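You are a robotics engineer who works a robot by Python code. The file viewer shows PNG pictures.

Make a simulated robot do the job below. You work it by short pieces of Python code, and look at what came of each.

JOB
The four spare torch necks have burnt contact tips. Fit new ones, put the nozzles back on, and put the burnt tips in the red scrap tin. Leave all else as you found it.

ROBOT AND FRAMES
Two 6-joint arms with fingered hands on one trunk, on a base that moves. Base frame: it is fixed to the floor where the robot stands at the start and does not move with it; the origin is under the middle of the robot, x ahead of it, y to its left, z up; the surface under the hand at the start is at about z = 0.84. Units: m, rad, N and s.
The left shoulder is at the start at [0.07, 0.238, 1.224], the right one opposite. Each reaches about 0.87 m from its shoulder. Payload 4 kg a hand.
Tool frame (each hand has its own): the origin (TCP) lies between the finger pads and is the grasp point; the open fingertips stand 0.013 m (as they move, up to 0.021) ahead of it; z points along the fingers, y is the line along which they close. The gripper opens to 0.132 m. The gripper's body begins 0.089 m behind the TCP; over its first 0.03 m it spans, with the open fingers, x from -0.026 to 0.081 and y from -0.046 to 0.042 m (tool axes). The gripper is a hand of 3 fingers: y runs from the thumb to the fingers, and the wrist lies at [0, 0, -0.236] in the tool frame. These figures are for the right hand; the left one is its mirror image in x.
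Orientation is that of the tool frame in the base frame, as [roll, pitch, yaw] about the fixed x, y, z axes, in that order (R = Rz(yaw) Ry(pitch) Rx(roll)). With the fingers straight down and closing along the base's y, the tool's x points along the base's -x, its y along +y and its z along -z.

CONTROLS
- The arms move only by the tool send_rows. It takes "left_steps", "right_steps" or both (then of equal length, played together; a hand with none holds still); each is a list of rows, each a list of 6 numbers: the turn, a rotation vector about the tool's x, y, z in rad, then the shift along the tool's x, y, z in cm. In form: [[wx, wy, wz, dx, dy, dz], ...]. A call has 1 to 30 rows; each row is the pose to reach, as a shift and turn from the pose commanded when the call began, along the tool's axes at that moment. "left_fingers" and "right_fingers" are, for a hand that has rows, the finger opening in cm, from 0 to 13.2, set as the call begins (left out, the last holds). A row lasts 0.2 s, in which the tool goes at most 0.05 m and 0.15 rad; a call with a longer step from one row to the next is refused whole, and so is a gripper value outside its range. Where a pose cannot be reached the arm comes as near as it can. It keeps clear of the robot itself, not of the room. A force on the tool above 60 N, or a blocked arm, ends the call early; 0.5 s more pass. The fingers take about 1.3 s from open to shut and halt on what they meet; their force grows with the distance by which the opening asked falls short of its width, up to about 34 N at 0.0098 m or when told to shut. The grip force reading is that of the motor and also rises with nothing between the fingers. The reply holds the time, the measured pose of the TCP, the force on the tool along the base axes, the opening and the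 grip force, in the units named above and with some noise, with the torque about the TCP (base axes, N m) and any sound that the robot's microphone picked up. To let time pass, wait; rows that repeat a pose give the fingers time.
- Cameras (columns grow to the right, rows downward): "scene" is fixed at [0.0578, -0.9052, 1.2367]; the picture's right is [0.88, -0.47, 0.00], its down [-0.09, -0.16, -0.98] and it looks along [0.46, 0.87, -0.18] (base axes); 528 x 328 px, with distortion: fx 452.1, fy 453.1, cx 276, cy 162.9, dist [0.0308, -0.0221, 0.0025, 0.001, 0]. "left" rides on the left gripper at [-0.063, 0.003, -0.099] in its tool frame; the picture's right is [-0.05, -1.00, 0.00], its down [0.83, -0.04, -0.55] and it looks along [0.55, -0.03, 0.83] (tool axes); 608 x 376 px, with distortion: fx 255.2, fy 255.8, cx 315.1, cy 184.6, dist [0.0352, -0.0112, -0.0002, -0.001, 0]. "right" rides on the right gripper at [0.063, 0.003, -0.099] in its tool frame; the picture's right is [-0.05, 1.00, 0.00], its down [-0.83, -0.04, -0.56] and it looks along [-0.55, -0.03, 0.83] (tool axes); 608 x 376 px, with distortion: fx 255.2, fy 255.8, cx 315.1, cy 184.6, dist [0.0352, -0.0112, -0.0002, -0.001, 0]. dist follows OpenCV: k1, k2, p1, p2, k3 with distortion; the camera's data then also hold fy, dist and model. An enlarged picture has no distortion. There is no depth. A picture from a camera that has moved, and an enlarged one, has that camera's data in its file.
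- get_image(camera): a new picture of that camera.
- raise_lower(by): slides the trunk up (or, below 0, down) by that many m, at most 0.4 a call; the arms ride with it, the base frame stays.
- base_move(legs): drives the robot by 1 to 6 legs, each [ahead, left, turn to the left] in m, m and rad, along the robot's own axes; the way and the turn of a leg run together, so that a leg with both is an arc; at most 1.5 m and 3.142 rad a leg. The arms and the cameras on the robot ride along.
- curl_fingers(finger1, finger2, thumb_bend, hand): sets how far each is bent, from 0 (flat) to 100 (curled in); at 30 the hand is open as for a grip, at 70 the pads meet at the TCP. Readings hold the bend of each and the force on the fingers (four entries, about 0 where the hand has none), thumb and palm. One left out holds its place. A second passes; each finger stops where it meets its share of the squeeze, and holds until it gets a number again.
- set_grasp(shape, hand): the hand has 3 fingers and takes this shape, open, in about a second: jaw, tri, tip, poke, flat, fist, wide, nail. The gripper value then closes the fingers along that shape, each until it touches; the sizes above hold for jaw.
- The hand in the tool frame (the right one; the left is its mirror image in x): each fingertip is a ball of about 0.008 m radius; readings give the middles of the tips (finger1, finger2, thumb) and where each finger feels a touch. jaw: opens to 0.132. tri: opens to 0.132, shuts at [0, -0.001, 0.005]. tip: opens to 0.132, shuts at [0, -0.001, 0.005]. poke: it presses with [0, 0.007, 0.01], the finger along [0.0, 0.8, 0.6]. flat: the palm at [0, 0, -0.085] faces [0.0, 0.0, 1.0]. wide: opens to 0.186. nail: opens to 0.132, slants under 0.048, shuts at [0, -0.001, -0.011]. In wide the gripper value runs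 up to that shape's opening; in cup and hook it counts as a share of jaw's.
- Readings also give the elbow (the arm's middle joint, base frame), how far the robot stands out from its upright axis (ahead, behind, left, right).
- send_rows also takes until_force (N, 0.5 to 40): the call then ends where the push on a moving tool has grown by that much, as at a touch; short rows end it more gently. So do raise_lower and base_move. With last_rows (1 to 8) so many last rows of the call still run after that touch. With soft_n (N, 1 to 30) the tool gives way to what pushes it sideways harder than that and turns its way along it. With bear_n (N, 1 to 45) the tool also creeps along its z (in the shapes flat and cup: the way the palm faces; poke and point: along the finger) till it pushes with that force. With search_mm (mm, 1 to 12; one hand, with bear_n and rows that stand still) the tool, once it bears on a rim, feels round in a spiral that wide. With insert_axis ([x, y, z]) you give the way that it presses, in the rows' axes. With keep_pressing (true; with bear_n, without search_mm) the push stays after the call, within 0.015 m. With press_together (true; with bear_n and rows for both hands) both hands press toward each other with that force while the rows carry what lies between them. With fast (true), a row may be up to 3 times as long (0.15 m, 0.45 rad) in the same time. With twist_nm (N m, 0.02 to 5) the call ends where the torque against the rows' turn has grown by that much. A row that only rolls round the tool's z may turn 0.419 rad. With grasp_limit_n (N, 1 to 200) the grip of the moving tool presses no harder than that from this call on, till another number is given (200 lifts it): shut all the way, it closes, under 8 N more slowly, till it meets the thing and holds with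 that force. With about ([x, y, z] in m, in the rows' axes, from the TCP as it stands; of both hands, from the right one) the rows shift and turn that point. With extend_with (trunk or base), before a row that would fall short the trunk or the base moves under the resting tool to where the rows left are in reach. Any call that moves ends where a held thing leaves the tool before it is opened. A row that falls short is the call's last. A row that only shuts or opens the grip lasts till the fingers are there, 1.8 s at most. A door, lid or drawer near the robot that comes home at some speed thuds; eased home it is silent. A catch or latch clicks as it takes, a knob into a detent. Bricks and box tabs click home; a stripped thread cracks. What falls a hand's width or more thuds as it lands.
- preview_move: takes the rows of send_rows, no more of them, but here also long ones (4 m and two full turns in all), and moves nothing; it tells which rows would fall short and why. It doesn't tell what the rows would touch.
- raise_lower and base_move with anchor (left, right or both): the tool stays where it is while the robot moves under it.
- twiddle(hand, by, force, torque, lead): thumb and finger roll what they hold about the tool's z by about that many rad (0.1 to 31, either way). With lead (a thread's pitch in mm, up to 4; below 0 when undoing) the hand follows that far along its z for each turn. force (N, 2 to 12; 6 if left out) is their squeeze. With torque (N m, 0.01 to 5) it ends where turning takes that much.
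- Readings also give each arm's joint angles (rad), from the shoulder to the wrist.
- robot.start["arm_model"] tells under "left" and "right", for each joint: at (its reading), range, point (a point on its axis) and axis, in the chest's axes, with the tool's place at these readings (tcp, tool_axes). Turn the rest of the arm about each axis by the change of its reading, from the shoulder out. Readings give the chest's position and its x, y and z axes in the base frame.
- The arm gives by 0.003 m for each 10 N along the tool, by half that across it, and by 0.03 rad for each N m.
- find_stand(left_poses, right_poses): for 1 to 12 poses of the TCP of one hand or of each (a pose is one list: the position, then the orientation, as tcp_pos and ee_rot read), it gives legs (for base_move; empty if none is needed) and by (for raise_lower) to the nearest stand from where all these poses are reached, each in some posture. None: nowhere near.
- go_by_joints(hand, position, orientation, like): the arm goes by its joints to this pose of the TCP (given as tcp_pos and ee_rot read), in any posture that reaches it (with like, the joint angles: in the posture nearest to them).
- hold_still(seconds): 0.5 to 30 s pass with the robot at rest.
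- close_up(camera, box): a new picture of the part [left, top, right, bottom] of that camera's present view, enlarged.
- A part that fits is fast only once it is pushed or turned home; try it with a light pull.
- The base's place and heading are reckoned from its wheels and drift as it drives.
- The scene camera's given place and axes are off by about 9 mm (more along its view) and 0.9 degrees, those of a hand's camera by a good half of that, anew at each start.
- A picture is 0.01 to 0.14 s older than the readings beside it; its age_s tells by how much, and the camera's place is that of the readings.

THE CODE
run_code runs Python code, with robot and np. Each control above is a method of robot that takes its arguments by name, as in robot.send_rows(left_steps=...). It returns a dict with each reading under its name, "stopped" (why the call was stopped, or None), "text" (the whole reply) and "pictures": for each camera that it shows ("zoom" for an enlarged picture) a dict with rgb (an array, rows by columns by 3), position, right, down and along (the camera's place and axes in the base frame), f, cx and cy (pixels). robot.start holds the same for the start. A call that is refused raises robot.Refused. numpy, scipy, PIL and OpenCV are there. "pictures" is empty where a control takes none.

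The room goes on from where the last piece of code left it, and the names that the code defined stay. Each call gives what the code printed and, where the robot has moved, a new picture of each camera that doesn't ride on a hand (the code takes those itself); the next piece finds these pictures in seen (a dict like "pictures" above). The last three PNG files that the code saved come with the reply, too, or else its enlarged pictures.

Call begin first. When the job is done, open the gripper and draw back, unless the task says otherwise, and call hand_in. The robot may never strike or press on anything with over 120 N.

Request:
begin()

```text
The code runs in /workdir/runs/start0.
time: 0.0
left_tcp_pos: [0.3579, 0.3736, 1.1616]
left_ee_rot: [-3.138, -0.002, 3.141]
left_ft_force: [-0.1, 0.6, 0.1]
left_ft_torque: [0.0, -0.01, 0.02]
left_gripper_width: 0.1321
left_grip_force: 0.0
left_shape: jaw
left_bend: [30.0, 30.0, 30.0]
left_finger forces: [0.1, 0.0, 0.1, 0.1, 0.1, 0.0]
left_fingertips: [[-0.0121, 0.0737, 0.0053], [0.0124, 0.0739, 0.0049], [0.0007, -0.0748, 0.0043]]
left_joint angles: [0.188, 2.295, 0.0, 2.128, -0.846, 1.384, -1.157]
left_elbow: [0.0614, 0.4804, 1.4387]
right_tcp_pos: [0.6226, 0.0044, 1.2049]
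right_ee_rot: [-3.14, -0.001, 3.141]
right_ft_force: [-0.1, 0.2, -0.3]
right_ft_torque: [-0.03, 0.0, 0.0]
right_gripper_width: 0.1317
right_grip_force: 0.0
right_shape: jaw
right_bend: [30.0, 30.0, 30.0]
right_finger forces: [0.0, 0.1, 0.1, 0.0, 0.0, 0.0]
right_fingertips: [[0.0124, 0.0745, 0.0042], [-0.0119, 0.074, 0.0047], [0.0001, -0.075, 0.0033]]
right_joint angles: [1.908, -0.384, 0.0, 0.082, 0.134, -1.962, -1.154]
right_elbow: [0.3396, -0.1202, 1.3511]
trunk travel left (down, up): [-0.67, 0.27]
robot x, y, heading: [-0.0004, 0.0052, 0.004]
stands out: [0.672, 0.235, 0.559, 0.307]
chest position: [0.0036, 0.0026, 1.2236]
chest axes: [[1.0, 0.0, -0.0025], [0.0, 1.0, -0.0014], [0.0025, 0.0014, 1.0]]
at 0 s; pictures: scene
```

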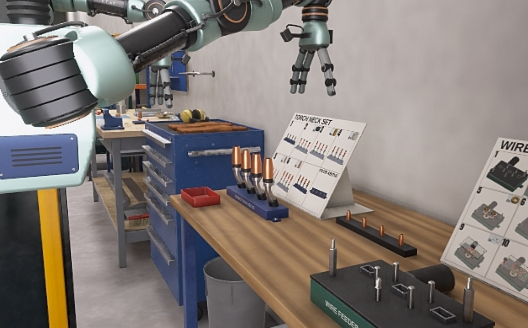

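```python
from PIL import Image
import cv2, json
print(robot.start.keys())
print(robot.start['arm_model'])
def save(p,name,scale=1):
    im=Image.fromarray(np.asarray(p['rgb']).astype('uint8'))
    if scale!=1: im=im.resize((int(im.width*scale),int(im.height*scale)),Image.LANCZOS)
    im.save(name)
r=robot.get_image(camera='right'); print(r['text']); save(r['pictures']['right'],'r.png',2)
print({k:v for k,v in r['pictures']['right'].items() if k!='rgb'})
r=robot.get_image(camera='left'); save(r['pictures']['left'],'l.png',2)
r=robot.close_up(camera='scene',box=[170,100,430,270]); save(r['pictures']['zoom'],'z.png')
print({k:v for k,v in r['pictures']['zoom'].items() if k!='rgb'}, r['pictures']['zoom']['rgb'].shape)
```

```text
dict_keys(['stopped', 'text', 'time', 'left_tcp_pos', 'left_ee_rot', 'left_ft_force', 'left_ft_torque', 'left_gripper_width', 'left_grip_force', 'left_shape', 'left_bend', 'left_finger forces', 'left_fingertips', 'left_joint angles', 'left_elbow', 'right_tcp_pos', 'right_ee_rot', 'right_ft_force', 'right_ft_torque', 'right_gripper_width', 'right_grip_force', 'right_shape', 'right_bend', 'right_finger forces', 'right_fingertips', 'right_joint angles', 'right_elbow', 'trunk travel left (down, up)', 'robot x, y, heading', 'stands out', 'chest position', 'chest axes', 'pictures', 'arm_model'])
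{'left': {'at': [0.18832, 2.29563, 0.0, 2.12703, -0.84666, 1.38352, -1.1568], 'range': [[-1.15192, 2.96706], [-0.40143, 2.56563], [0.0, 0.0], [0.03491, 2.51327], [-2.86234, 2.86234], [-2.00713, 2.00713], [-3.00197, 3.00197]], 'point': [[0.0669, 0.1661, 0.0008], [0.0669, 0.2359, 0.0009], [0.0548, 0.3078, 0.0636], [0.056, 0.4756, 0.2156], [0.1592, 0.4547, 0.2167], [0.3523, 0.37, 0.1774], [0.3525, 0.3701, 0.1224]], 'axis': [[0.0, -1.0, -0.0014], [0.9819, -0.0003, 0.1896], [0.0, 0.0, 0.0], [0.1419, 0.6641, -0.7341], [-0.9003, 0.3949, 0.1832], [0.4023, 0.9155, 0.0034], [-0.0041, -0.002, 1.0]], 'slides': [False, False, False, False, False, False, False], 'tcp': [0.3533, 0.3704, -0.0589], 'tool_axes': [[-1.0, 0.0, -0.0041], [0.0, 1.0, 0.002], [0.0041, 0.002, -1.0]]}, 'right': {'at': [1.90747, -0.38432, 0.0, 0.08168, 0.13422, -1.96175, -1.15436], 'range': [[-1.15192, 2.96706], [-0.40143, 2.56563], [0.0, 0.0], [0.03491, 2.51327], [-2.86234, 2.86234], [-2.00713, 2.00713], [-3.00197, 3.00197]], 'point': [[0.0669, -0.1696, 0.0004], [0.0669, -0.2394, 0.0003], [0.151, -0.2034, 0.03], [0.3372, -0.1194, 0.1275], [0.4345, -0.0808, 0.139], [0.6155, -0.0007, 0.2216], [0.6158, -0.0006, 0.1666]], 'axis': [[0.0, -1.0, -0.0014], [0.3328, 0.0013, -0.943], [0.0, 0.0, 0.0], [0.3536, -0.9272, 0.1234], [0.8442, 0.3731, 0.3849], [0.4043, -0.9146, -0.0001], [0.0037, 0.0018, -1.0]], 'slides': [False, False, False, False, False, False, False], 'tcp': [0.6164, -0.0003, -0.0148], 'tool_axes': [[-1.0, 0.0001, -0.0037], [0.0001, 1.0, 0.0018], [0.0037, 0.0018, -1.0]]}}
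taken
{'position': array([0.5608, 0.0058, 1.3043]), 'right': array([ 0.0513,  0.9986, -0.0014]), 'down': array([ 0.8319, -0.042 ,  0.5533]), 'along': array([ 0.5525, -0.0294, -0.833 ]), 'f': 255.2, 'cx': 315.1, 'cy': 184.6, 'fy': 255.8, 'dist': array([ 0.0352, -0.0112, -0.0002, -0.001 ,  0.    ]), 'model': 'radial', 'age_s': 0.105}
{'position': array([ 0.0578, -0.9052,  1.2367]), 'right': array([ 0.8837, -0.4681,  0.    ]), 'down': array([-0.0851, -0.1607, -0.9833]), 'along': array([ 0.4603,  0.8689, -0.1819]), 'f': 877.4, 'cx': 217.9, 'cy': 121.7, 'age_s': 0.117} (328, 528, 3)
at 0 s; pictures: r.png, l.png, z.png
```

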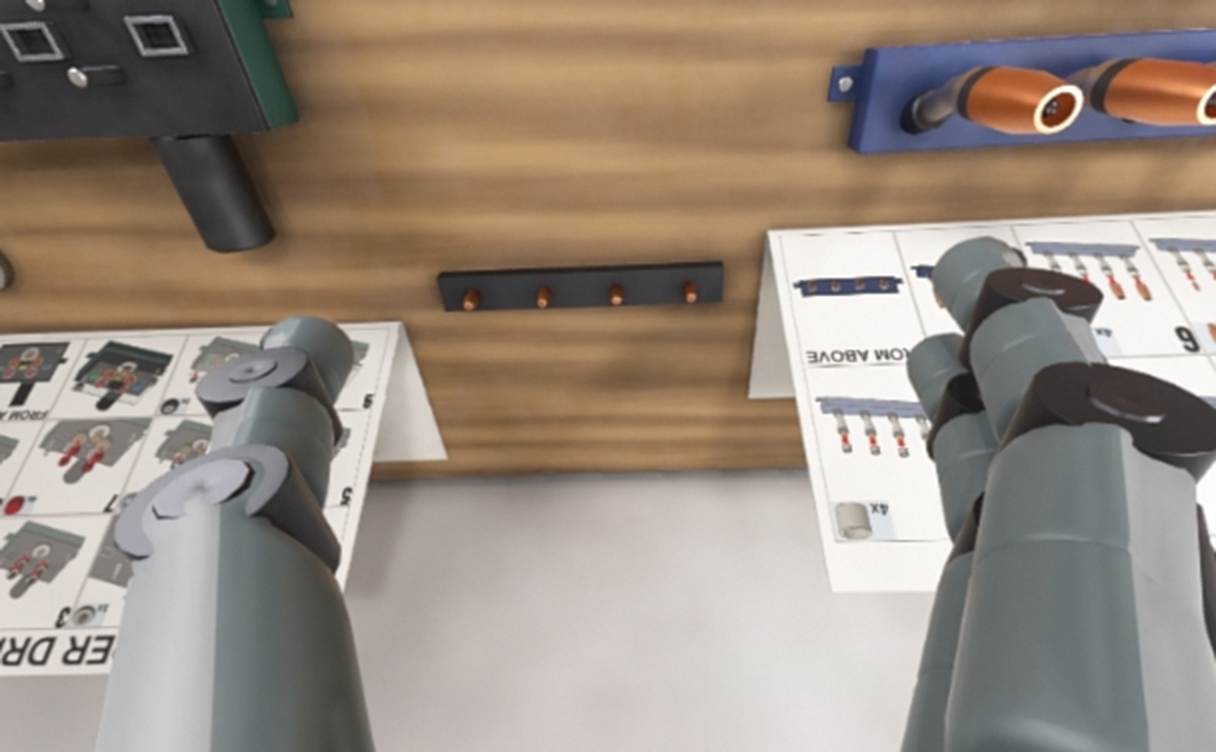

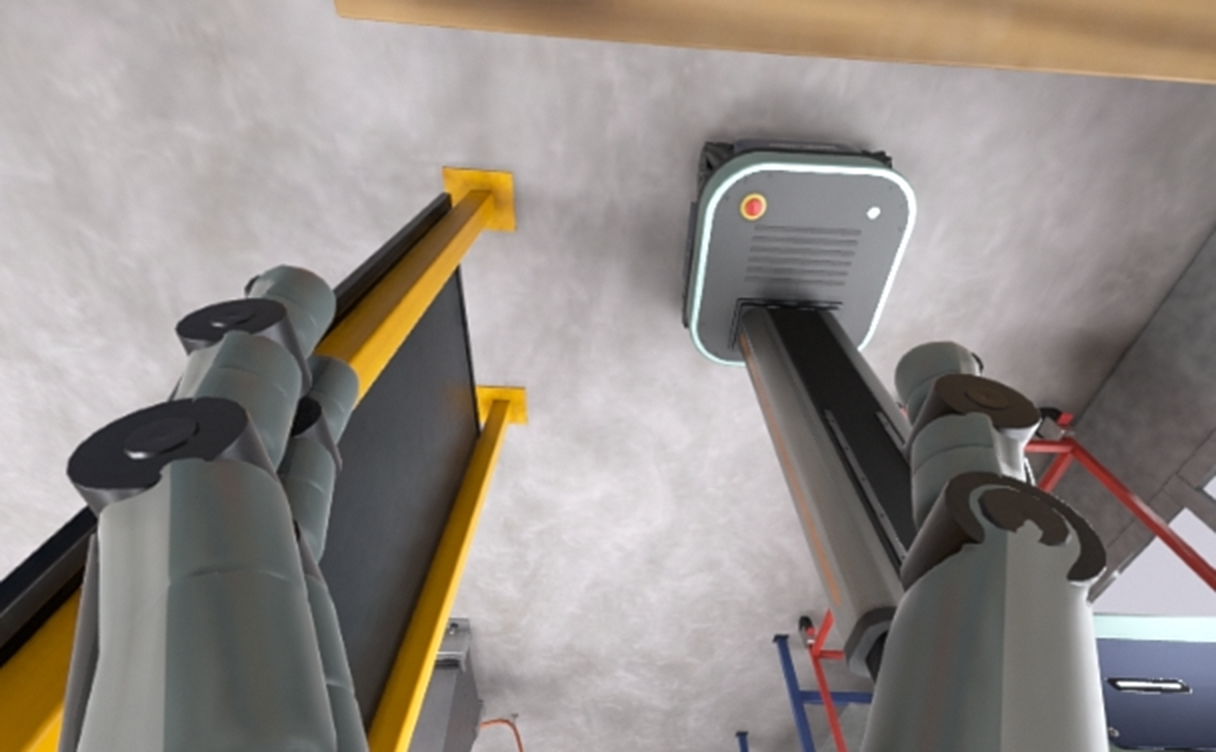

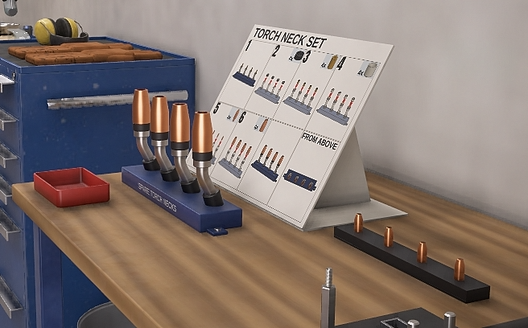

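```python
r=robot.close_up(camera='scene',box=[265,110,375,220]); save(r['pictures']['zoom'],'z1.png',2.5);print(r['pictures']['zoom']['rgb'].shape)
r=robot.close_up(camera='scene',box=[215,140,303,226]); save(r['pictures']['zoom'],'z2.png',2.5)
r=robot.close_up(camera='scene',box=[330,200,425,262]); save(r['pictures']['zoom'],'z3.png',2)
```

```text
(328, 528, 3)
at 0 s; pictures: z1.png, z2.png, z3.png
```

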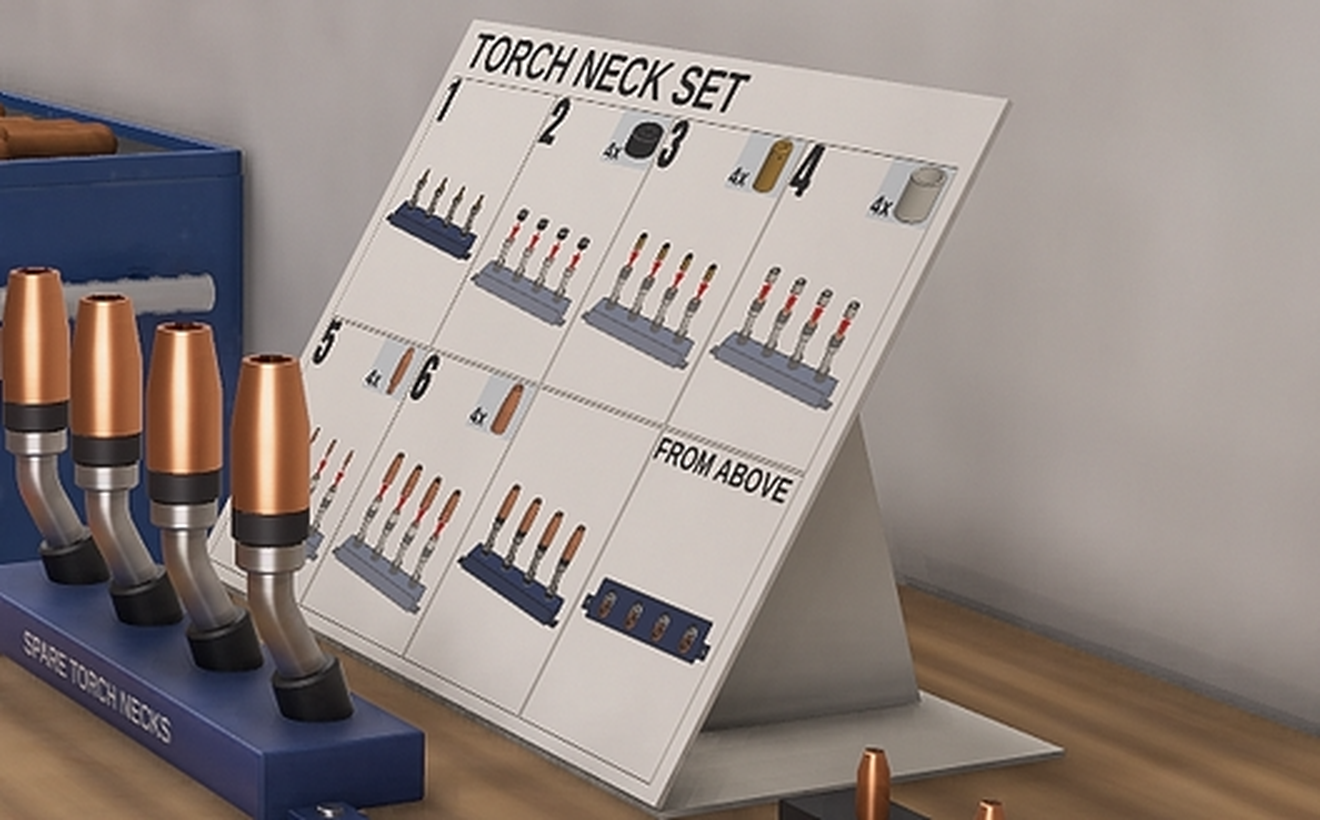

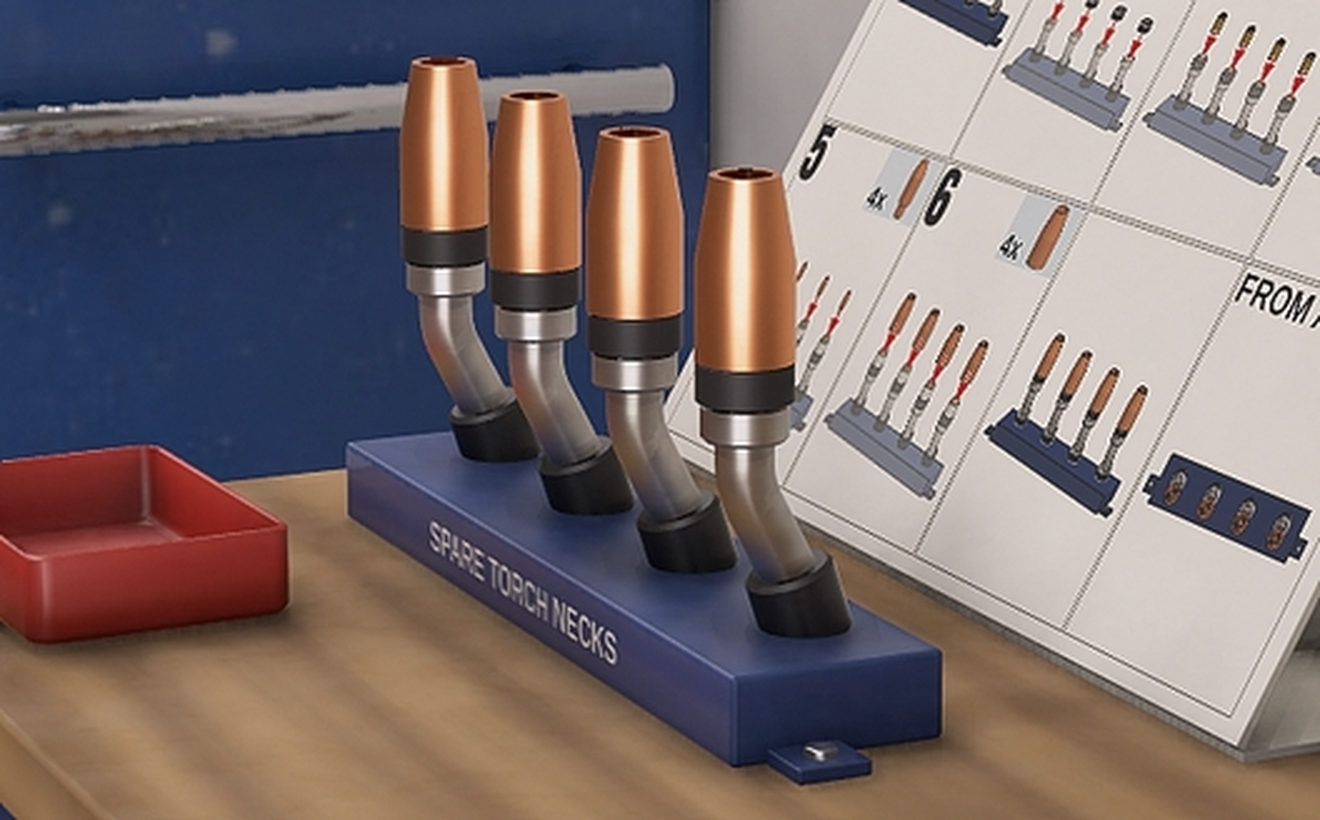

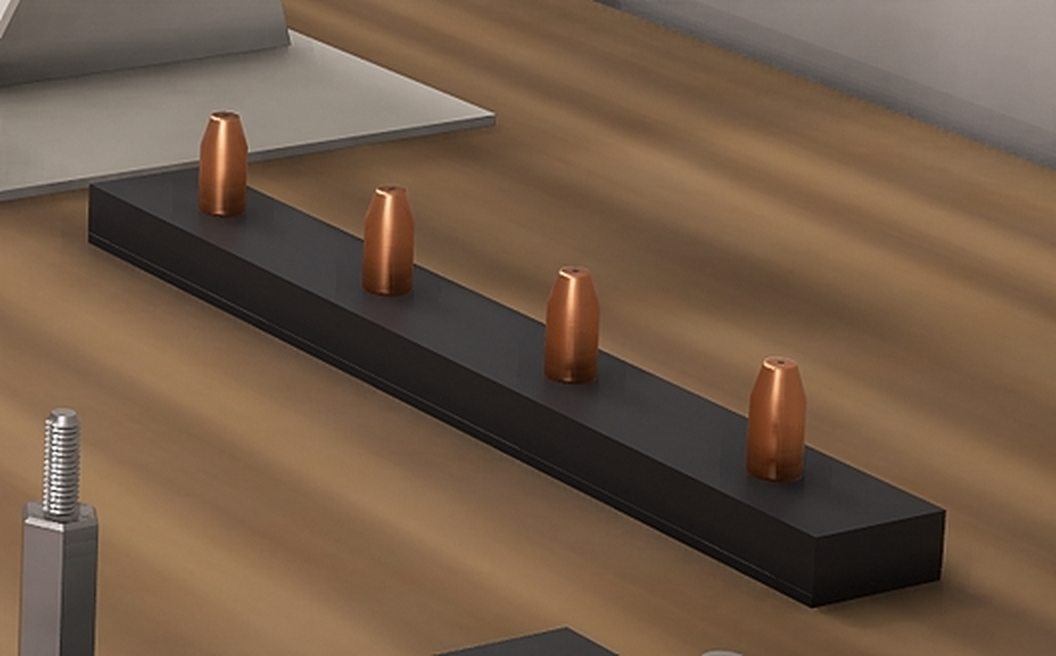

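```python
r=robot.close_up(camera='scene',box=[280,118,340,160]); save(r['pictures']['zoom'],'z1.png',2.5);print(r['pictures']['zoom']['f'])
r=robot.close_up(camera='scene',box=[310,125,370,170]); save(r['pictures']['zoom'],'z2.png',2.5)
r=robot.close_up(camera='scene',box=[268,152,338,205]); save(r['pictures']['zoom'],'z3.png',2.5)
```

```text
3539.6
at 0 s; pictures: z1.png, z2.png, z3.png
```

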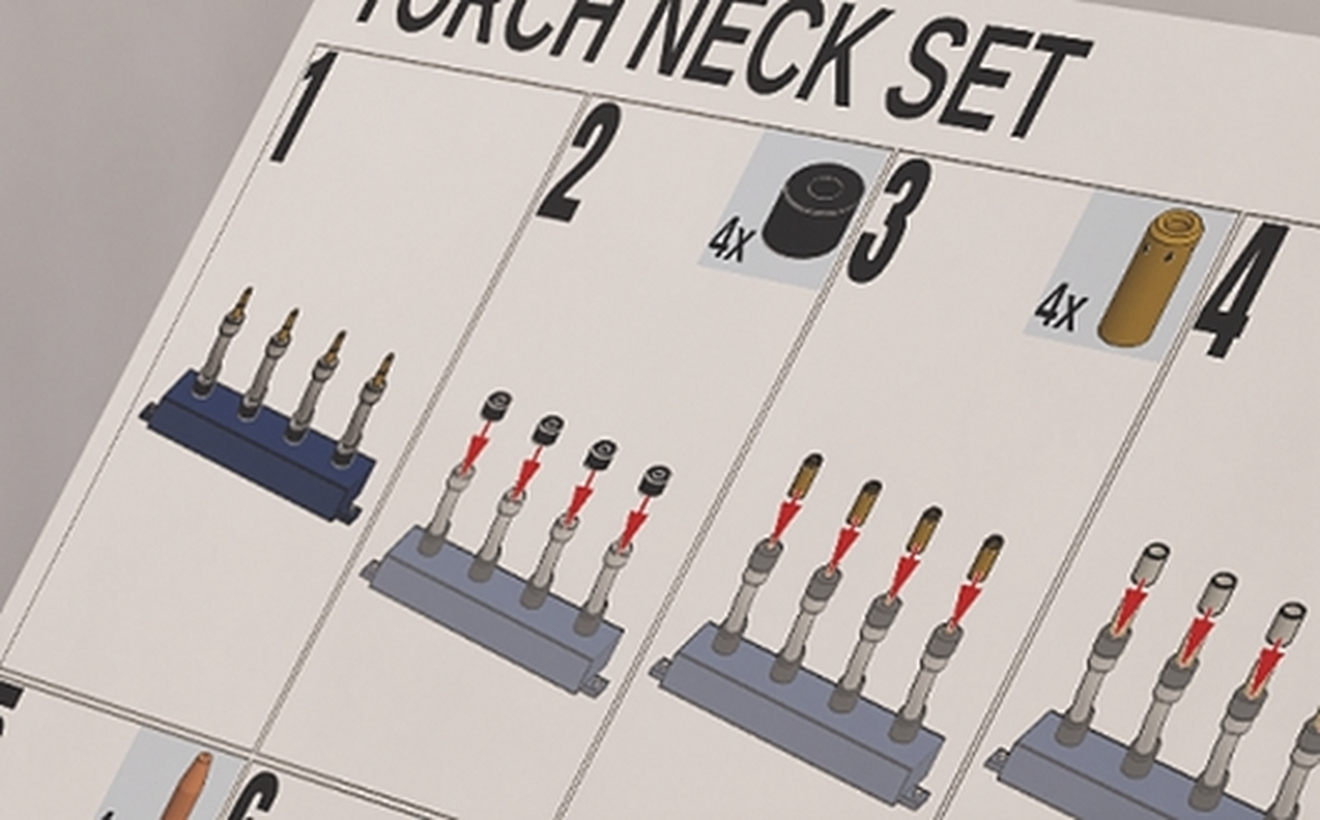

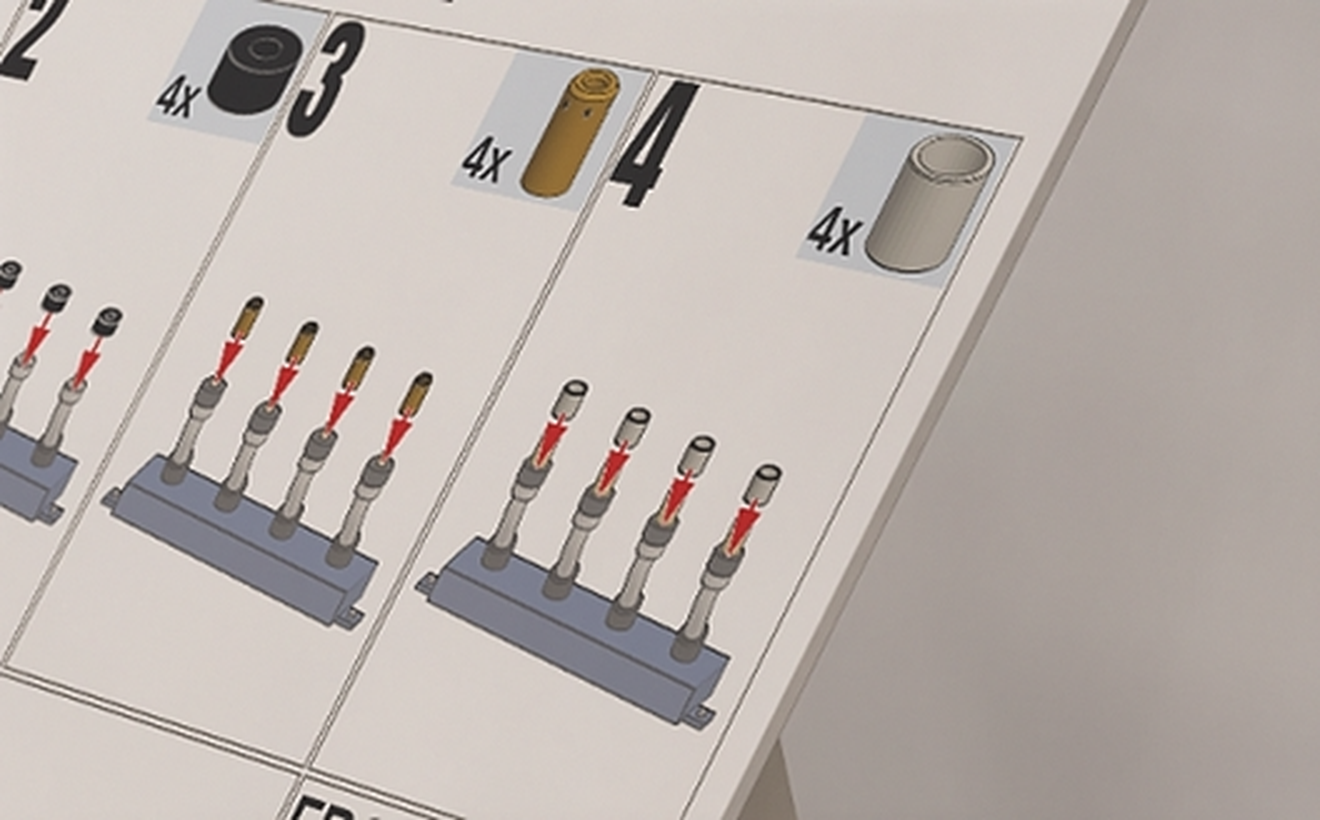

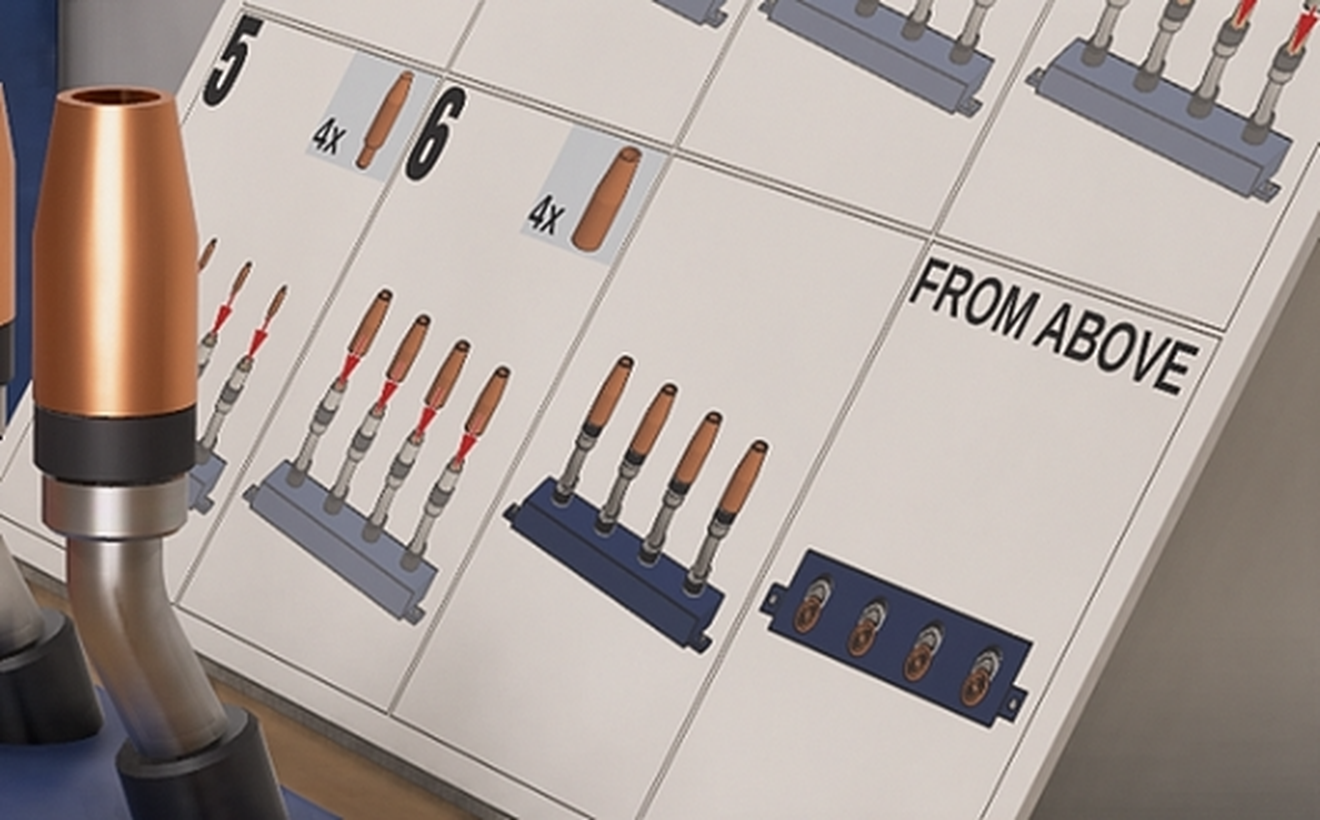

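```python
import time
from scipy.spatial.transform import Rotation as Ro
np.set_printoptions(precision=4,suppress=True,linewidth=160)
def ray(p,u,v):
    f=p['f']; fy=p.get('fy',f)
    if 'dist' in p and p['dist'] is not None:
        K=np.array([[f,0,p['cx']],[0,fy,p['cy']],[0,0,1.]])
        x,y=cv2.undistortPoints(np.array([[[u,v]]],float),K,np.array(p['dist'],float))[0,0]
    else: x,y=(u-p['cx'])/f,(v-p['cy'])/fy
    d=np.array(p['along'])+x*np.array(p['right'])+y*np.array(p['down'])
    return np.array(p['position'],float),d/np.linalg.norm(d)
def onz(p,u,v,z):
    o,d=ray(p,u,v); return o+d*(z-o[2])/d[2]
def tri(rs):
    A=np.zeros((3,3));b=np.zeros(3)
    for o,d in rs:
        M=np.eye(3)-np.outer(d,d);A+=M;b+=M@o
    X=np.linalg.solve(A,b)
    return X,[round(float(np.linalg.norm(np.cross(X-o,d))),4) for o,d in rs]
def proj(p,X):
    q=np.array(X)-p['position']; z=q@p['along']; x=q@p['right']/z; y=q@p['down']/z
    if 'dist' in p and p['dist'] is not None:
        k1,k2,p1,p2,k3=p['dist']; r2=x*x+y*y; s=1+k1*r2+k2*r2*r2+k3*r2**3
        x,y=x*s+2*p1*x*y+p2*(r2+2*x*x), y*s+p1*(r2+2*y*y)+2*p2*x*y
    return np.array([p['cx']+p['f']*x,p['cy']+p.get('fy',p['f'])*y])
S=robot.get_image(camera='scene')['pictures']['scene']
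R0=robot.get_image(camera='right')['pictures']['right']
L0=robot.get_image(camera='left')['pictures']['left']
Z2=robot.close_up(camera='scene',box=[215,140,303,226])['pictures']['zoom']
Z3=robot.close_up(camera='scene',box=[330,200,425,262])['pictures']['zoom']
print('noz1',tri([ray(Z2,745/2.5,174/2.5),ray(R0,529,54)]))
for a,b in [((223,115),(690,297)),((389,189),(616,299)),((574,270),(543,302)),((779,361),(469,305))]:
    print('tip',tri([ray(Z3,a[0]/2,a[1]/2),ray(R0,b[0]/2,b[1]/2)]))
print('screw',tri([ray(Z2,820/2.5,748/2.5),ray(R0,845/2,84/2)]))
X,_=tri([ray(Z2,745/2.5,174/2.5),ray(R0,529,54)])
for a in [(632,133),(532,96),(444,61)]: print(onz(Z2,a[0]/2.5,a[1]/2.5,X[2]))
for a in [(35,555),(285,522),(155,447)]: print('tin',onz(Z2,a[0]/2.5,a[1]/2.5,0.87))
print('card', tri([ray(S,366,122),ray(R0,833/2,590/2)]), tri([ray(S,320,219),ray(R0,768/2,230/2)]))
print('edge',onz(L0,168,8,0.84),onz(L0,600,40,0.84))
```

```text
noz1 (array([0.6129, 0.2073, 1.0218]), [0.008, 0.008])
tip (array([0.7718, 0.0446, 0.8865]), [0.009, 0.009])
tip (array([ 0.7712, -0.0224,  0.885 ]), [0.009, 0.009])
tip (array([ 0.7713, -0.0894,  0.8838]), [0.0088, 0.0088])
tip (array([ 0.7708, -0.1574,  0.883 ]), [0.0082, 0.0082])
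screw (array([0.6131, 0.1614, 0.8595]), [0.008, 0.008])
[0.6179 0.2763 1.0218]
[0.621  0.3578 1.0218]
[0.6262 0.4425 1.0218]
tin [0.4739 0.4319 0.87  ]
tin [0.5619 0.4342 0.87  ]
tin [0.5593 0.5582 0.87  ]
card (array([0.8819, 0.1188, 1.1092]), [0.0106, 0.0106]) (array([0.727 , 0.1166, 0.8511]), [0.01, 0.01])
edge [0.4142 0.5733 0.84  ] [ 0.4074 -0.0265  0.84  ]
at 0 s; pictures: 014_zoom.png, 015_zoom.png
```

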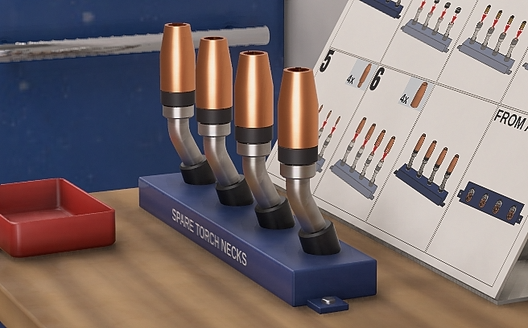

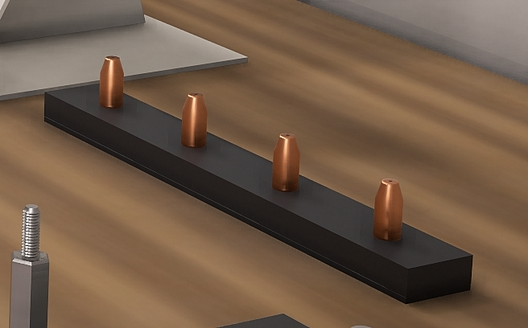

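```python
from scipy.optimize import least_squares
AM=robot.start['arm_model']
def fk(hand,q,pts=False):
    m=AM[hand]; R=np.eye(3); t=np.zeros(3); P=[]
    for i in range(7):
        a=np.array(m['axis'][i],float); p=np.array(m['point'][i],float)
        P.append(R@p+t)
        if np.linalg.norm(a)<.5: continue
        Ri=Ro.from_rotvec(a/np.linalg.norm(a)*(q[i]-m['at'][i])).as_matrix()
        t=t+R@(p-Ri@p); R=R@Ri
    out=(R@np.array(m['tcp'])+t, R@np.array(m['tool_axes']).T)
    return out+(np.array(P),) if pts else out
def Rdown(yaw):  # yaw=0: start orientation (tool x = -base x)
    return Ro.from_euler('z',yaw).as_matrix()@np.diag([-1.,1,-1])
def ik(hand,p,R,q0):
    m=AM[hand]; idx=[0,1,3,4,5,6]
    lo=np.array([m['range'][i][0] for i in idx]);hi=np.array([m['range'][i][1] for i in idx])
    def full(x):
        q=np.zeros(7);q[idx]=x;return q
    def f(x):
        pp,RR=fk(hand,full(x)); return np.r_[(pp-p),0.2*Ro.from_matrix(RR@R.T).as_rotvec()]
    s=least_squares(f,np.clip(np.array(q0)[idx],lo+1e-3,hi-1e-3),bounds=(lo,hi))
    return full(s.x),np.linalg.norm(s.fun)
T={'n1':(0.612,0.21,1.0),'n1h':(0.612,0.21,1.1),'n4':(0.612,0.43,1.0),'n4h':(0.612,0.43,1.1),'tin':(0.52,0.49,0.87),'tA':(0.77,0.045,0.87),'tD':(0.77,-0.157,0.87),'tDh':(0.77,-0.157,0.95),'park':(0.5,0.15,0.88)}
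for base in [(0.15,-0.05,1.224),(0.2,-0.1,1.224),(0.2,-0.1,1.35),(0.18,-0.15,1.3)]:
    print(base)
    for k,v in T.items():
        q,e=ik('left',np.array(v)-base,Rdown(0),[0.3,1.0,0,1.5,-0.8,1.4,-1.0])
        print('  ',k,q.round(2),round(e,4),'elbow',(fk('left',q,True)[2][3]+base).round(2))
```

```text
(0.15, -0.05, 1.224)
   n1 [ 0.33  0.72  0.    2.2  -2.02  2.01 -0.96] 0.0732 elbow [0.32 0.4  1.01]
   n1h [ 0.55  0.9   0.    2.23 -1.71  2.01 -0.78] 0.0905 elbow [0.35 0.44 1.07]
   n4 [ 0.41  1.05  0.    1.76 -2.    2.01 -1.37] 0.0152 elbow [0.31 0.46 1.09]
   n4h [ 0.53  1.24  0.    1.81 -1.76  2.01 -1.29] 0.0382 elbow [0.3  0.49 1.15]
   tin [-0.36  1.57  0.    1.72 -1.62  1.26 -1.41] 0.0139 elbow [0.24 0.51 1.21]
   tA [ 0.84 -0.1   0.    1.01 -2.86  1.88 -1.41] 0.068 elbow [0.48 0.15 1.04]
   tD [ 1.33 -0.4   0.    0.03 -2.86  1.34 -1.24] 0.0746 elbow [0.51 0.06 1.18]
   tDh [ 1.47 -0.4   0.    0.03 -2.86  1.5  -1.19] 0.0684 elbow [0.51 0.06 1.23]
   park [-0.14  0.39  0.    2.44 -2.5   2.01 -1.12] 0.0581 elbow [0.2  0.31 0.93]
(0.2, -0.1, 1.224)
   n1 [ 0.28  0.96  0.    2.27 -1.86  2.01 -0.87] 0.0394 elbow [0.35 0.4  1.06]
   n1h [ 0.52  1.13  0.    2.26 -1.55  2.01 -0.76] 0.0555 elbow [0.36 0.43 1.12]
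   n4 [ 0.03  1.57  0.    1.75 -1.56  1.6  -1.39] 0.0003 elbow [0.3  0.46 1.23]
   n4h [ 0.01  1.92  0.    1.69 -1.23  1.55 -1.46] 0.0 elbow [0.3  0.44 1.33]
   tin [-0.4   1.57  0.    1.53 -1.53  1.34 -1.62] 0.0433 elbow [0.29 0.46 1.21]
   tA [ 0.61 -0.03  0.    1.42 -2.86  2.01 -1.43] 0.0572 elbow [0.48 0.13 0.98]
   tD [ 1.33 -0.37  0.    0.03 -2.86  1.5  -1.24] 0.0797 elbow [0.56 0.02 1.18]
   tDh [ 1.47 -0.4   0.    0.03 -2.86  1.66 -1.16] 0.0738 elbow [0.56 0.01 1.23]
   park [-0.21  0.66  0.    2.51 -2.3   2.01 -0.93] 0.0257 elbow [0.24 0.33 0.97]
(0.2, -0.1, 1.35)
   n1 [ 0.08  0.6   0.    2.14 -2.39  2.01 -1.19] 0.0235 elbow [0.32 0.32 1.09]
   n1h [ 0.23  0.9   0.    2.25 -1.95  2.01 -0.92] 0.0364 elbow [0.34 0.39 1.16]
   n4 [-0.02  1.21  0.    1.69 -1.93  1.6  -1.46] 0.0 elbow [0.3  0.44 1.24]
   n4h [-0.05  1.57  0.    1.75 -1.58  1.53 -1.39] 0.0002 elbow [0.3  0.46 1.35]
   tin [-0.56  1.36  0.    1.54 -1.76  1.01 -1.61] 0.0 elbow [0.26 0.45 1.28]
   tA [ 0.53 -0.02  0.    1.16 -2.86  1.69 -1.53] 0.0601 elbow [0.46 0.13 1.09]
   tD [ 1.1  -0.32  0.    0.03 -2.86  1.19 -1.39] 0.081 elbow [0.55 0.04 1.24]
   tDh [ 1.24 -0.35  0.    0.03 -2.86  1.39 -1.3 ] 0.081 elbow [0.56 0.03 1.28]
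   park [-0.33  0.22  0.    2.24 -2.86  1.88 -1.41] 0.0125 elbow [0.19 0.21 1.05]
(0.18, -0.15, 1.3)
   n1 [ 0.2   0.81  0.    2.07 -2.16  2.01 -1.15] 0.0196 elbow [0.32 0.32 1.09]
   n1h [ 0.36  1.05  0.    2.13 -1.81  2.01 -0.98] 0.0337 elbow [0.33 0.36 1.16]
   n4 [ 0.21  1.18  0.    1.5  -1.97  1.76 -1.64] 0.0 elbow [0.3  0.38 1.19]
   n4h [-0.27  1.93  0.    1.52 -1.2   1.33 -1.62] 0.0 elbow [0.31 0.39 1.4 ]
   tin [-0.62  1.57  0.    1.4  -1.45  0.96 -1.78] 0.0 elbow [0.27 0.41 1.28]
   tA [ 0.6   0.05  0.    1.22 -2.86  1.81 -1.53] 0.047 elbow [0.45 0.1  1.05]
   tD [ 1.2  -0.26  0.    0.03 -2.86  1.33 -1.4 ] 0.0763 elbow [0.55 0.   1.22]
   tDh [ 1.34 -0.29  0.    0.03 -2.86  1.52 -1.32] 0.0771 elbow [ 0.55 -0.    1.26]
   park [-0.23  0.48  0.    2.28 -2.63  1.97 -1.24] 0.0 elbow [0.21 0.24 1.02]
at 0 s; pictures: none, as the robot has not moved
```

```python
def margin(hand,q):
    m=AM[hand]; return min(min(q[i]-m['range'][i][0],m['range'][i][1]-q[i]) for i in [0,1,3,4,5])
def ikfast(hand,p,R,q0,it=40):
    m=AM[hand]; idx=[0,1,3,4,5,6]; q=np.array(q0,float)
    lo=np.array([r[0] for r in m['range']]);hi=np.array([r[1] for r in m['range']])
    A=np.array(m['axis'],float); Pn=np.array(m['point'],float); at=np.array(m['at'])
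    for k in range(it):
        Rr=np.eye(3);t=np.zeros(3);ax=[];ps=[]
        for i in idx:
            a=A[i]/np.linalg.norm(A[i]); ax.append(Rr@a); ps.append(Rr@Pn[i]+t)
            Ri=cv2.Rodrigues(a*(q[i]-at[i]))[0]; t=t+Rr@(Pn[i]-Ri@Pn[i]); Rr=Rr@Ri
        pp=Rr@np.array(m['tcp'])+t; RR=Rr@np.array(m['tool_axes']).T
        e=np.r_[p-pp,0.2*cv2.Rodrigues(R@RR.T)[0].ravel()]
        if np.linalg.norm(e)<2e-4: break
        ax=np.array(ax);ps=np.array(ps)
        J=np.vstack([np.cross(ax,pp-ps).T,0.2*ax.T])
        dq=J.T@np.linalg.solve(J@J.T+1e-4*np.eye(6),e); n=np.abs(dq).max()
        if n>0.4:dq*=0.4/n
        q[idx]+=dq; q[:6]=np.clip(q[:6],lo[:6],hi[:6])
    return q,np.linalg.norm(e)
seeds={'A':[0.0,1.2,0,1.7,-1.8,1.4,-1.2],'B':[0.3,0.3,0,1.4,0.5,-1.6,1.5],'C':[1.0,2.3,0,1.6,-0.6,1.2,-1.0]}
t0=time.time()
for zr in [-0.25,-0.4,-0.55]:
    print('zrel',zr)
    for name in ['A','B']:
        print(' branch',name,' y=',np.arange(-0.2,0.71,0.1).round(1))
        for x in [0.3,0.4,0.5,0.6]:
            row=[]
            for y in np.arange(-0.2,0.71,0.1):
                q,e=ikfast('left',np.array([x,y,zr]),Rdown(0),seeds[name])
                row.append('%5.2f'%margin('left',q) if e<1e-3 else '  -  ')
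            print('   x',x,' '.join(row))
print(time.time()-t0)
```

```text
zrel -0.25
 branch A  y= [-0.2 -0.1  0.   0.1  0.2  0.3  0.4  0.5  0.6  0.7]
   x 0.3   -     -     -     -     -     -     -     -     -     -  
   x 0.4   -     -     -     -     -     -     -     -     -    0.65
   x 0.5   -     -     -     -     -     -     -     -     -     -  
   x 0.6   -     -     -     -     -     -     -    0.01   -     -  
 branch B  y= [-0.2 -0.1  0.   0.1  0.2  0.3  0.4  0.5  0.6  0.7]
   x 0.3   -     -     -     -     -     -     -     -     -     -  
   x 0.4   -     -     -     -     -     -     -     -     -    0.20
   x 0.5   -     -     -     -     -     -     -     -     -    0.26
   x 0.6   -     -     -     -     -     -     -    0.01   -     -  
zrel -0.4
 branch A  y= [-0.2 -0.1  0.   0.1  0.2  0.3  0.4  0.5  0.6  0.7]
   x 0.3   -     -     -     -     -    0.05   -     -     -     -  
   x 0.4   -     -     -     -     -     -    0.18  0.44  0.52  0.46
   x 0.5   -     -     -     -     -     -    0.07  0.20  0.32   -  
   x 0.6   -     -     -     -     -     -     -    0.02   -     -  
 branch B  y= [-0.2 -0.1  0.   0.1  0.2  0.3  0.4  0.5  0.6  0.7]
   x 0.3   -     -     -     -     -    0.05   -     -     -     -  
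   x 0.4   -     -     -     -     -     -    0.18  0.44  0.52  0.46
   x 0.5   -     -     -     -     -     -    0.07  0.20  0.32   -  
   x 0.6   -     -     -    0.12  0.13  0.14  0.21  0.36   -     -  
zrel -0.55
 branch A  y= [-0.2 -0.1  0.   0.1  0.2  0.3  0.4  0.5  0.6  0.7]
   x 0.3   -     -     -     -     -     -    0.36  0.65  0.78  0.79
   x 0.4   -     -     -     -     -     -    0.22  0.43  0.53   -  
   x 0.5   -     -     -     -     -     -    0.06  0.19   -     -  
   x 0.6   -     -     -     -     -     -     -     -     -     -  
 branch B  y= [-0.2 -0.1  0.   0.1  0.2  0.3  0.4  0.5  0.6  0.7]
   x 0.3   -     -     -     -    0.23  0.40  0.61  0.70  0.78  0.79
   x 0.4   -     -     -     -    0.28  0.34  0.46  0.59  0.68   -  
   x 0.5   -     -     -    0.09  0.32  0.40  0.47  0.59   -     -  
   x 0.6   -     -     -    0.18  0.34  0.51   -     -     -     -  
5.510322570800781
at 0 s; pictures: none, as the robot has not moved
```

```python
rng=np.random.default_rng(0)
def allik(hand,p,R,n=24):
    m=AM[hand]; lo=np.array([r[0] for r in m['range']]);hi=np.array([r[1] for r in m['range']]); out=[]
    for k in range(n):
        q,e=ikfast(hand,np.array(p,float),R,lo+(hi-lo)*rng.random(7),30)
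        if e<1e-3:
            q[6]=(q[6]+np.pi)%(2*np.pi)-np.pi
            if not any(np.abs(q-o).max()<0.1 for o in out): out.append(q)
    return out
t0=time.time()
for zr in [0.0,-0.12,-0.5,-0.62]:
    print('zrel',zr,' y=',np.arange(-0.1,0.61,0.1).round(1))
    for x in [0.3,0.4,0.5,0.6]:
        row=[]
        for y in np.arange(-0.1,0.61,0.1):
            s=allik('left',[x,y,zr],Rdown(0),12)
            if s:
                q=max(s,key=lambda q:margin('left',q)); row.append('%4.2f(%4.1f,%4.1f,%4.1f)'%(margin('left',q),q[1],q[4],q[5]))
            else: row.append('         -          ')
        print('   x',x,' '.join(row))
print(time.time()-t0)
```

```text
zrel 0.0  y= [-0.1  0.   0.1  0.2  0.3  0.4  0.5  0.6]
   x 0.3          -                    -                    -                    -                    -           0.23( 2.1, 2.2,-1.8)          -                    -          
   x 0.4          -                    -                    -                    -                    -           0.07( 2.5,-0.6, 1.4) 0.31( 2.3, 2.3,-1.6) 0.31( 2.2, 2.2,-1.7)
   x 0.5          -                    -                    -                    -                    -                    -           0.03( 2.5, 2.6,-1.5) 0.12( 2.4,-0.6, 1.6)
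   x 0.6          -                    -                    -                    -                    -                    -                    -                    -          
zrel -0.12  y= [-0.1  0.   0.1  0.2  0.3  0.4  0.5  0.6]
   x 0.3          -                    -                    -                    -           0.05( 2.4,-0.8, 1.1)          -                    -                    -          
   x 0.4          -                    -                    -                    -                    -           0.32( 2.2,-1.0, 1.2) 0.40( 1.9,-1.3, 1.6) 0.33( 1.8,-1.4, 1.7)
   x 0.5          -                    -                    -                    -                    -                    -           0.16( 2.4, 2.5,-1.2) 0.25( 2.3,-0.7, 1.3)
   x 0.6          -                    -                    -                    -                    -                    -                    -                    -          
zrel -0.5  y= [-0.1  0.   0.1  0.2  0.3  0.4  0.5  0.6]
   x 0.3          -                    -                    -           0.19(-0.2,-0.2,-1.8) 0.27( 0.4, 0.4,-1.7) 0.49( 0.9,-2.4, 1.4) 0.53( 1.3, 1.1,-1.0) 0.55( 1.3, 1.4,-1.0)
   x 0.4          -                    -                    -           0.17(-0.1,-0.1,-1.8) 0.20( 0.2, 0.3,-1.8) 0.35( 0.6, 0.6,-1.7) 0.51( 0.8, 0.8,-1.5) 0.60( 0.9, 0.9,-1.4)
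   x 0.5          -                    -           0.06(-0.3,-0.3,-1.7) 0.24(-0.1,-0.1,-1.8) 0.25( 0.2, 0.2,-1.8) 0.33( 0.4, 0.4,-1.7) 0.44( 0.6, 0.5,-1.6) 0.58( 0.7, 0.5,-1.4)
   x 0.6          -           0.02(-0.4,-0.2,-1.2) 0.16(-0.2,-0.2,-1.5) 0.33(-0.1,-0.1,-1.6) 0.44( 0.1, 0.1,-1.6) 0.53( 0.3, 0.2,-1.5)          -                    -          
zrel -0.62  y= [-0.1  0.   0.1  0.2  0.3  0.4  0.5  0.6]
   x 0.3          -                    -                    -           0.28(-0.1,-0.1,-1.4) 0.60( 0.2, 0.2,-1.4) 0.72( 0.5, 0.5,-1.3) 0.85( 0.7, 0.8,-1.2) 0.92( 0.8, 0.9,-1.1)
   x 0.4          -                    -           0.06(-0.3, 2.8, 1.4)          -           0.56( 0.2, 0.2,-1.4) 0.64( 0.4, 0.4,-1.4) 0.74( 0.6, 0.6,-1.3) 0.56( 0.7, 0.7,-1.1)
   x 0.5          -                    -           0.14(-0.3,-0.2,-1.3) 0.33(-0.1,-0.1,-1.4) 0.53( 0.1, 0.1,-1.4) 0.71( 0.3, 0.3,-1.3) 0.33( 0.4, 0.4,-1.1)          -          
   x 0.6          -                    -                    -                    -                    -                    -                    -                    -          
22.587350606918335
at 0 s; pictures: none, as the robot has not moved
```

```python
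T={'n1':(0.612,0.21,0.98),'n1h':(0.612,0.21,1.09),'n4':(0.612,0.43,0.98),'n4h':(0.612,0.43,1.09),'tin':(0.52,0.49,0.87),'tA':(0.77,0.045,0.87),'tD':(0.77,-0.157,0.87),'tDh':(0.77,-0.157,0.93)}
def evalstand(bx,by,h,cz,show=False):
    Rb=Ro.from_euler('z',h).as_matrix(); ms=[]
    for k,v in T.items():
        p=Rb.T@(np.array(v)-[bx,by,cz])
        q,e=ikfast('left',p,Rb.T@Rdown(np.pi),[0.3,0.4,0,1.3,0.4,-1.5,0],25)
        ms.append(margin('left',q) if e<1e-3 else -e*10)
        if show: print(k,q.round(2),round(ms[-1],2),'elbow',(Rb@fk('left',q,True)[2][3]+[bx,by,cz]).round(2))
    return min(ms)
res=[]
t0=time.time()
for bx in [0.1,0.15,0.2]:
  for by in [-0.1,-0.15,-0.2,-0.25]:
    for h in [0,-0.3,-0.6]:
      for cz in [1.4,1.48]:
        res.append((round(evalstand(bx,by,h,cz),3),bx,by,h,cz))
res.sort(reverse=True); print(res[:15],time.time()-t0)
evalstand(*res[0][1:],show=True)
print('bin',onz(S,204,266,0.45),onz(S,204,266,0.35),onz(S,204,266,0.55))
```

```text
[(np.float64(0.104), 0.2, -0.25, 0, 1.4), (np.float64(0.019), 0.2, -0.2, 0, 1.4), (np.float64(-0.224), 0.2, -0.2, 0, 1.48), (np.float64(-0.345), 0.15, -0.2, 0, 1.4), (np.float64(-0.391), 0.2, -0.15, 0, 1.48), (np.float64(-0.393), 0.15, -0.25, 0, 1.4), (np.float64(-0.455), 0.1, -0.15, -0.3, 1.48), (np.float64(-0.482), 0.2, -0.15, 0, 1.4), (np.float64(-0.517), 0.1, -0.2, -0.3, 1.4), (np.float64(-0.586), 0.15, -0.2, 0, 1.48), (np.float64(-0.604), 0.1, -0.2, 0, 1.4), (np.float64(-0.62), 0.1, -0.1, -0.3, 1.48), (np.float64(-0.692), 0.2, -0.1, 0, 1.48), (np.float64(-0.692), 0.15, -0.2, -0.3, 1.48), (np.float64(-0.711), 0.15, -0.15, 0, 1.4)] 4.308763265609741
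n1 [-0.    0.88  0.    1.76  0.89 -1.69 -1.42] 0.32 elbow [0.3  0.23 1.2 ]
n1h [ 0.08  1.14  0.    1.9   1.19 -1.78 -1.26] 0.22 elbow [0.31 0.28 1.27]
n4 [ 0.31  1.    0.    0.96  0.93 -1.53 -2.08] 0.48 elbow [0.35 0.26 1.25]
n4h [ 0.31  1.19  0.    1.14  1.1  -1.71 -1.97] 0.3 elbow [0.33 0.28 1.3 ]
tin [ 0.4   0.94  0.    0.37  0.92 -1.2  -2.51] 0.34 elbow [0.37 0.24 1.24]
tA [ 0.54  0.11  0.    1.01  0.1  -1.55 -1.63] 0.46 elbow [0.46 0.02 1.14]
tD [ 0.59 -0.27  0.    0.89 -0.22 -1.49 -1.4 ] 0.13 elbow [ 0.46 -0.1   1.16]
tDh [ 0.57 -0.3   0.    1.1  -0.25 -1.69 -1.44] 0.1 elbow [ 0.46 -0.11  1.16]
bin [0.6421 0.8573 0.45  ] [0.7164 1.0813 0.35  ] [0.5678 0.6332 0.55  ]
at 0 s; pictures: none, as the robot has not moved
```

```python
last={}
def upd(r):
    global last
    if 'left_tcp_pos' in r: last=r
    return r
def pose(hand='left',r=None):
    r=r or last
    return np.array(r[hand+'_tcp_pos'],float),Ro.from_euler('xyz',r[hand+'_ee_rot']).as_matrix()
def brief(r,hand='left'):
    p,R=pose(hand,r)
    print('t=%.1f'%r['time'],hand,'p',p,'rpy',np.array(r[hand+'_ee_rot']),'F',r[hand+'_ft_force'],'T',r[hand+'_ft_torque'],'w',r[hand+'_gripper_width'],'g',r[hand+'_grip_force'],'stop:',r['stopped'])
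    extra=[l for l in r['text'].split('\n') if not any(l.startswith(k) for k in ['time','left_','right_','trunk','robot x','stands','chest'])]
    if extra: print('   >>',' | '.join(extra))
r=upd(robot.raise_lower(by=0.2)); print(r['text'])
def rows_to(hand,p1,R1,step=0.04,astep=0.12,p0=None,R0_=None):
    p,R=pose(hand)
    if p0 is not None: p,R=p0,R0_
    d=R.T@(np.array(p1)-p); w=Ro.from_matrix(R.T@R1).as_rotvec()
    n=int(max(1,np.ceil(np.linalg.norm(d)/step),np.ceil(np.linalg.norm(w)/astep)))
    return [list(map(float,np.r_[w*k/n,d*100*k/n])) for k in range(1,n+1)]
for tgt in [(0.40,-0.42,1.36),(0.45,-0.4,1.4)]:
    rows=rows_to('right',tgt,Rdown(0))
    print(robot.preview_move(right_steps=rows)['text'])
```

```text
time: 2.9
left_tcp_pos: [0.3599, 0.3739, 1.361]
left_ee_rot: [-3.138, -0.002, 3.141]
left_ft_force: [0.5, -0.5, 0.3]
left_ft_torque: [-0.02, 0.03, -0.04]
left_gripper_width: 0.1321
left_grip_force: 0.0
left_shape: jaw
left_bend: [30.0, 30.0, 30.0]
left_finger forces: [0.0, 0.1, 0.0, 0.0, 0.0, 0.0]
left_fingertips: [[-0.0121, 0.0737, 0.0053], [0.0124, 0.0739, 0.0049], [0.0007, -0.0748, 0.0043]]
left_joint angles: [0.187, 2.295, 0.0, 2.129, -0.848, 1.382, -1.155]
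left_elbow: [0.0608, 0.4788, 1.639]
right_tcp_pos: [0.6232, 0.0036, 1.4044]
right_ee_rot: [-3.14, -0.003, 3.141]
right_ft_force: [0.7, 0.2, 0.1]
right_ft_torque: [0.01, 0.0, -0.02]
right_gripper_width: 0.1317
right_grip_force: 0.1
right_shape: jaw
right_bend: [30.0, 30.0, 30.0]
right_finger forces: [0.1, 0.0, 0.1, 0.0, 0.0, 0.0]
right_fingertips: [[0.0124, 0.0745, 0.0042], [-0.0119, 0.074, 0.0047], [0.0001, -0.075, 0.0033]]
right_joint angles: [1.906, -0.384, 0.0, 0.082, 0.133, -1.962, -1.155]
right_elbow: [0.3387, -0.1194, 1.5497]
trunk travel left (down, up): [-0.87, 0.07]
robot x, y, heading: [-0.0004, 0.0052, 0.004]
stands out: [0.673, 0.235, 0.559, 0.307]
chest position: [0.0042, 0.0013, 1.4247]
chest axes: [[1.0, 0.0, -0.0028], [0.0, 1.0, -0.0015], [0.0028, 0.0015, 1.0]]
right hand would fall short: row 1, 2, 3, 4, 5, 6, 7, 8, 9, 10, 11, 12, 13 (row 1: joint 2, 3 at its end (1 is at the shoulder); short by 0.034 m and 0.0 rad; another posture of the arm reaches the last pose; with extend_with the robot looks for a place from which the rows are in reach)
right fingertips at the last pose, as now bent (base frame): [[0.385, -0.348, 1.356], [0.409, -0.348, 1.356], [0.397, -0.497, 1.356]]
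right hand would fall short: row 1, 2, 3, 4, 5, 6, 7, 8, 9, 10, 11 (row 1: joint 2, 3 at its end (1 is at the shoulder); short by 0.037 m and 0.0 rad; the last pose is in reach with the trunk moved by 0.05 m; with extend_with the robot looks for a place from which the rows are in reach)
right fingertips at the last pose, as now bent (base frame): [[0.435, -0.328, 1.396], [0.459, -0.328, 1.396], [0.447, -0.477, 1.396]]
at 3 s; pictures: scene
```

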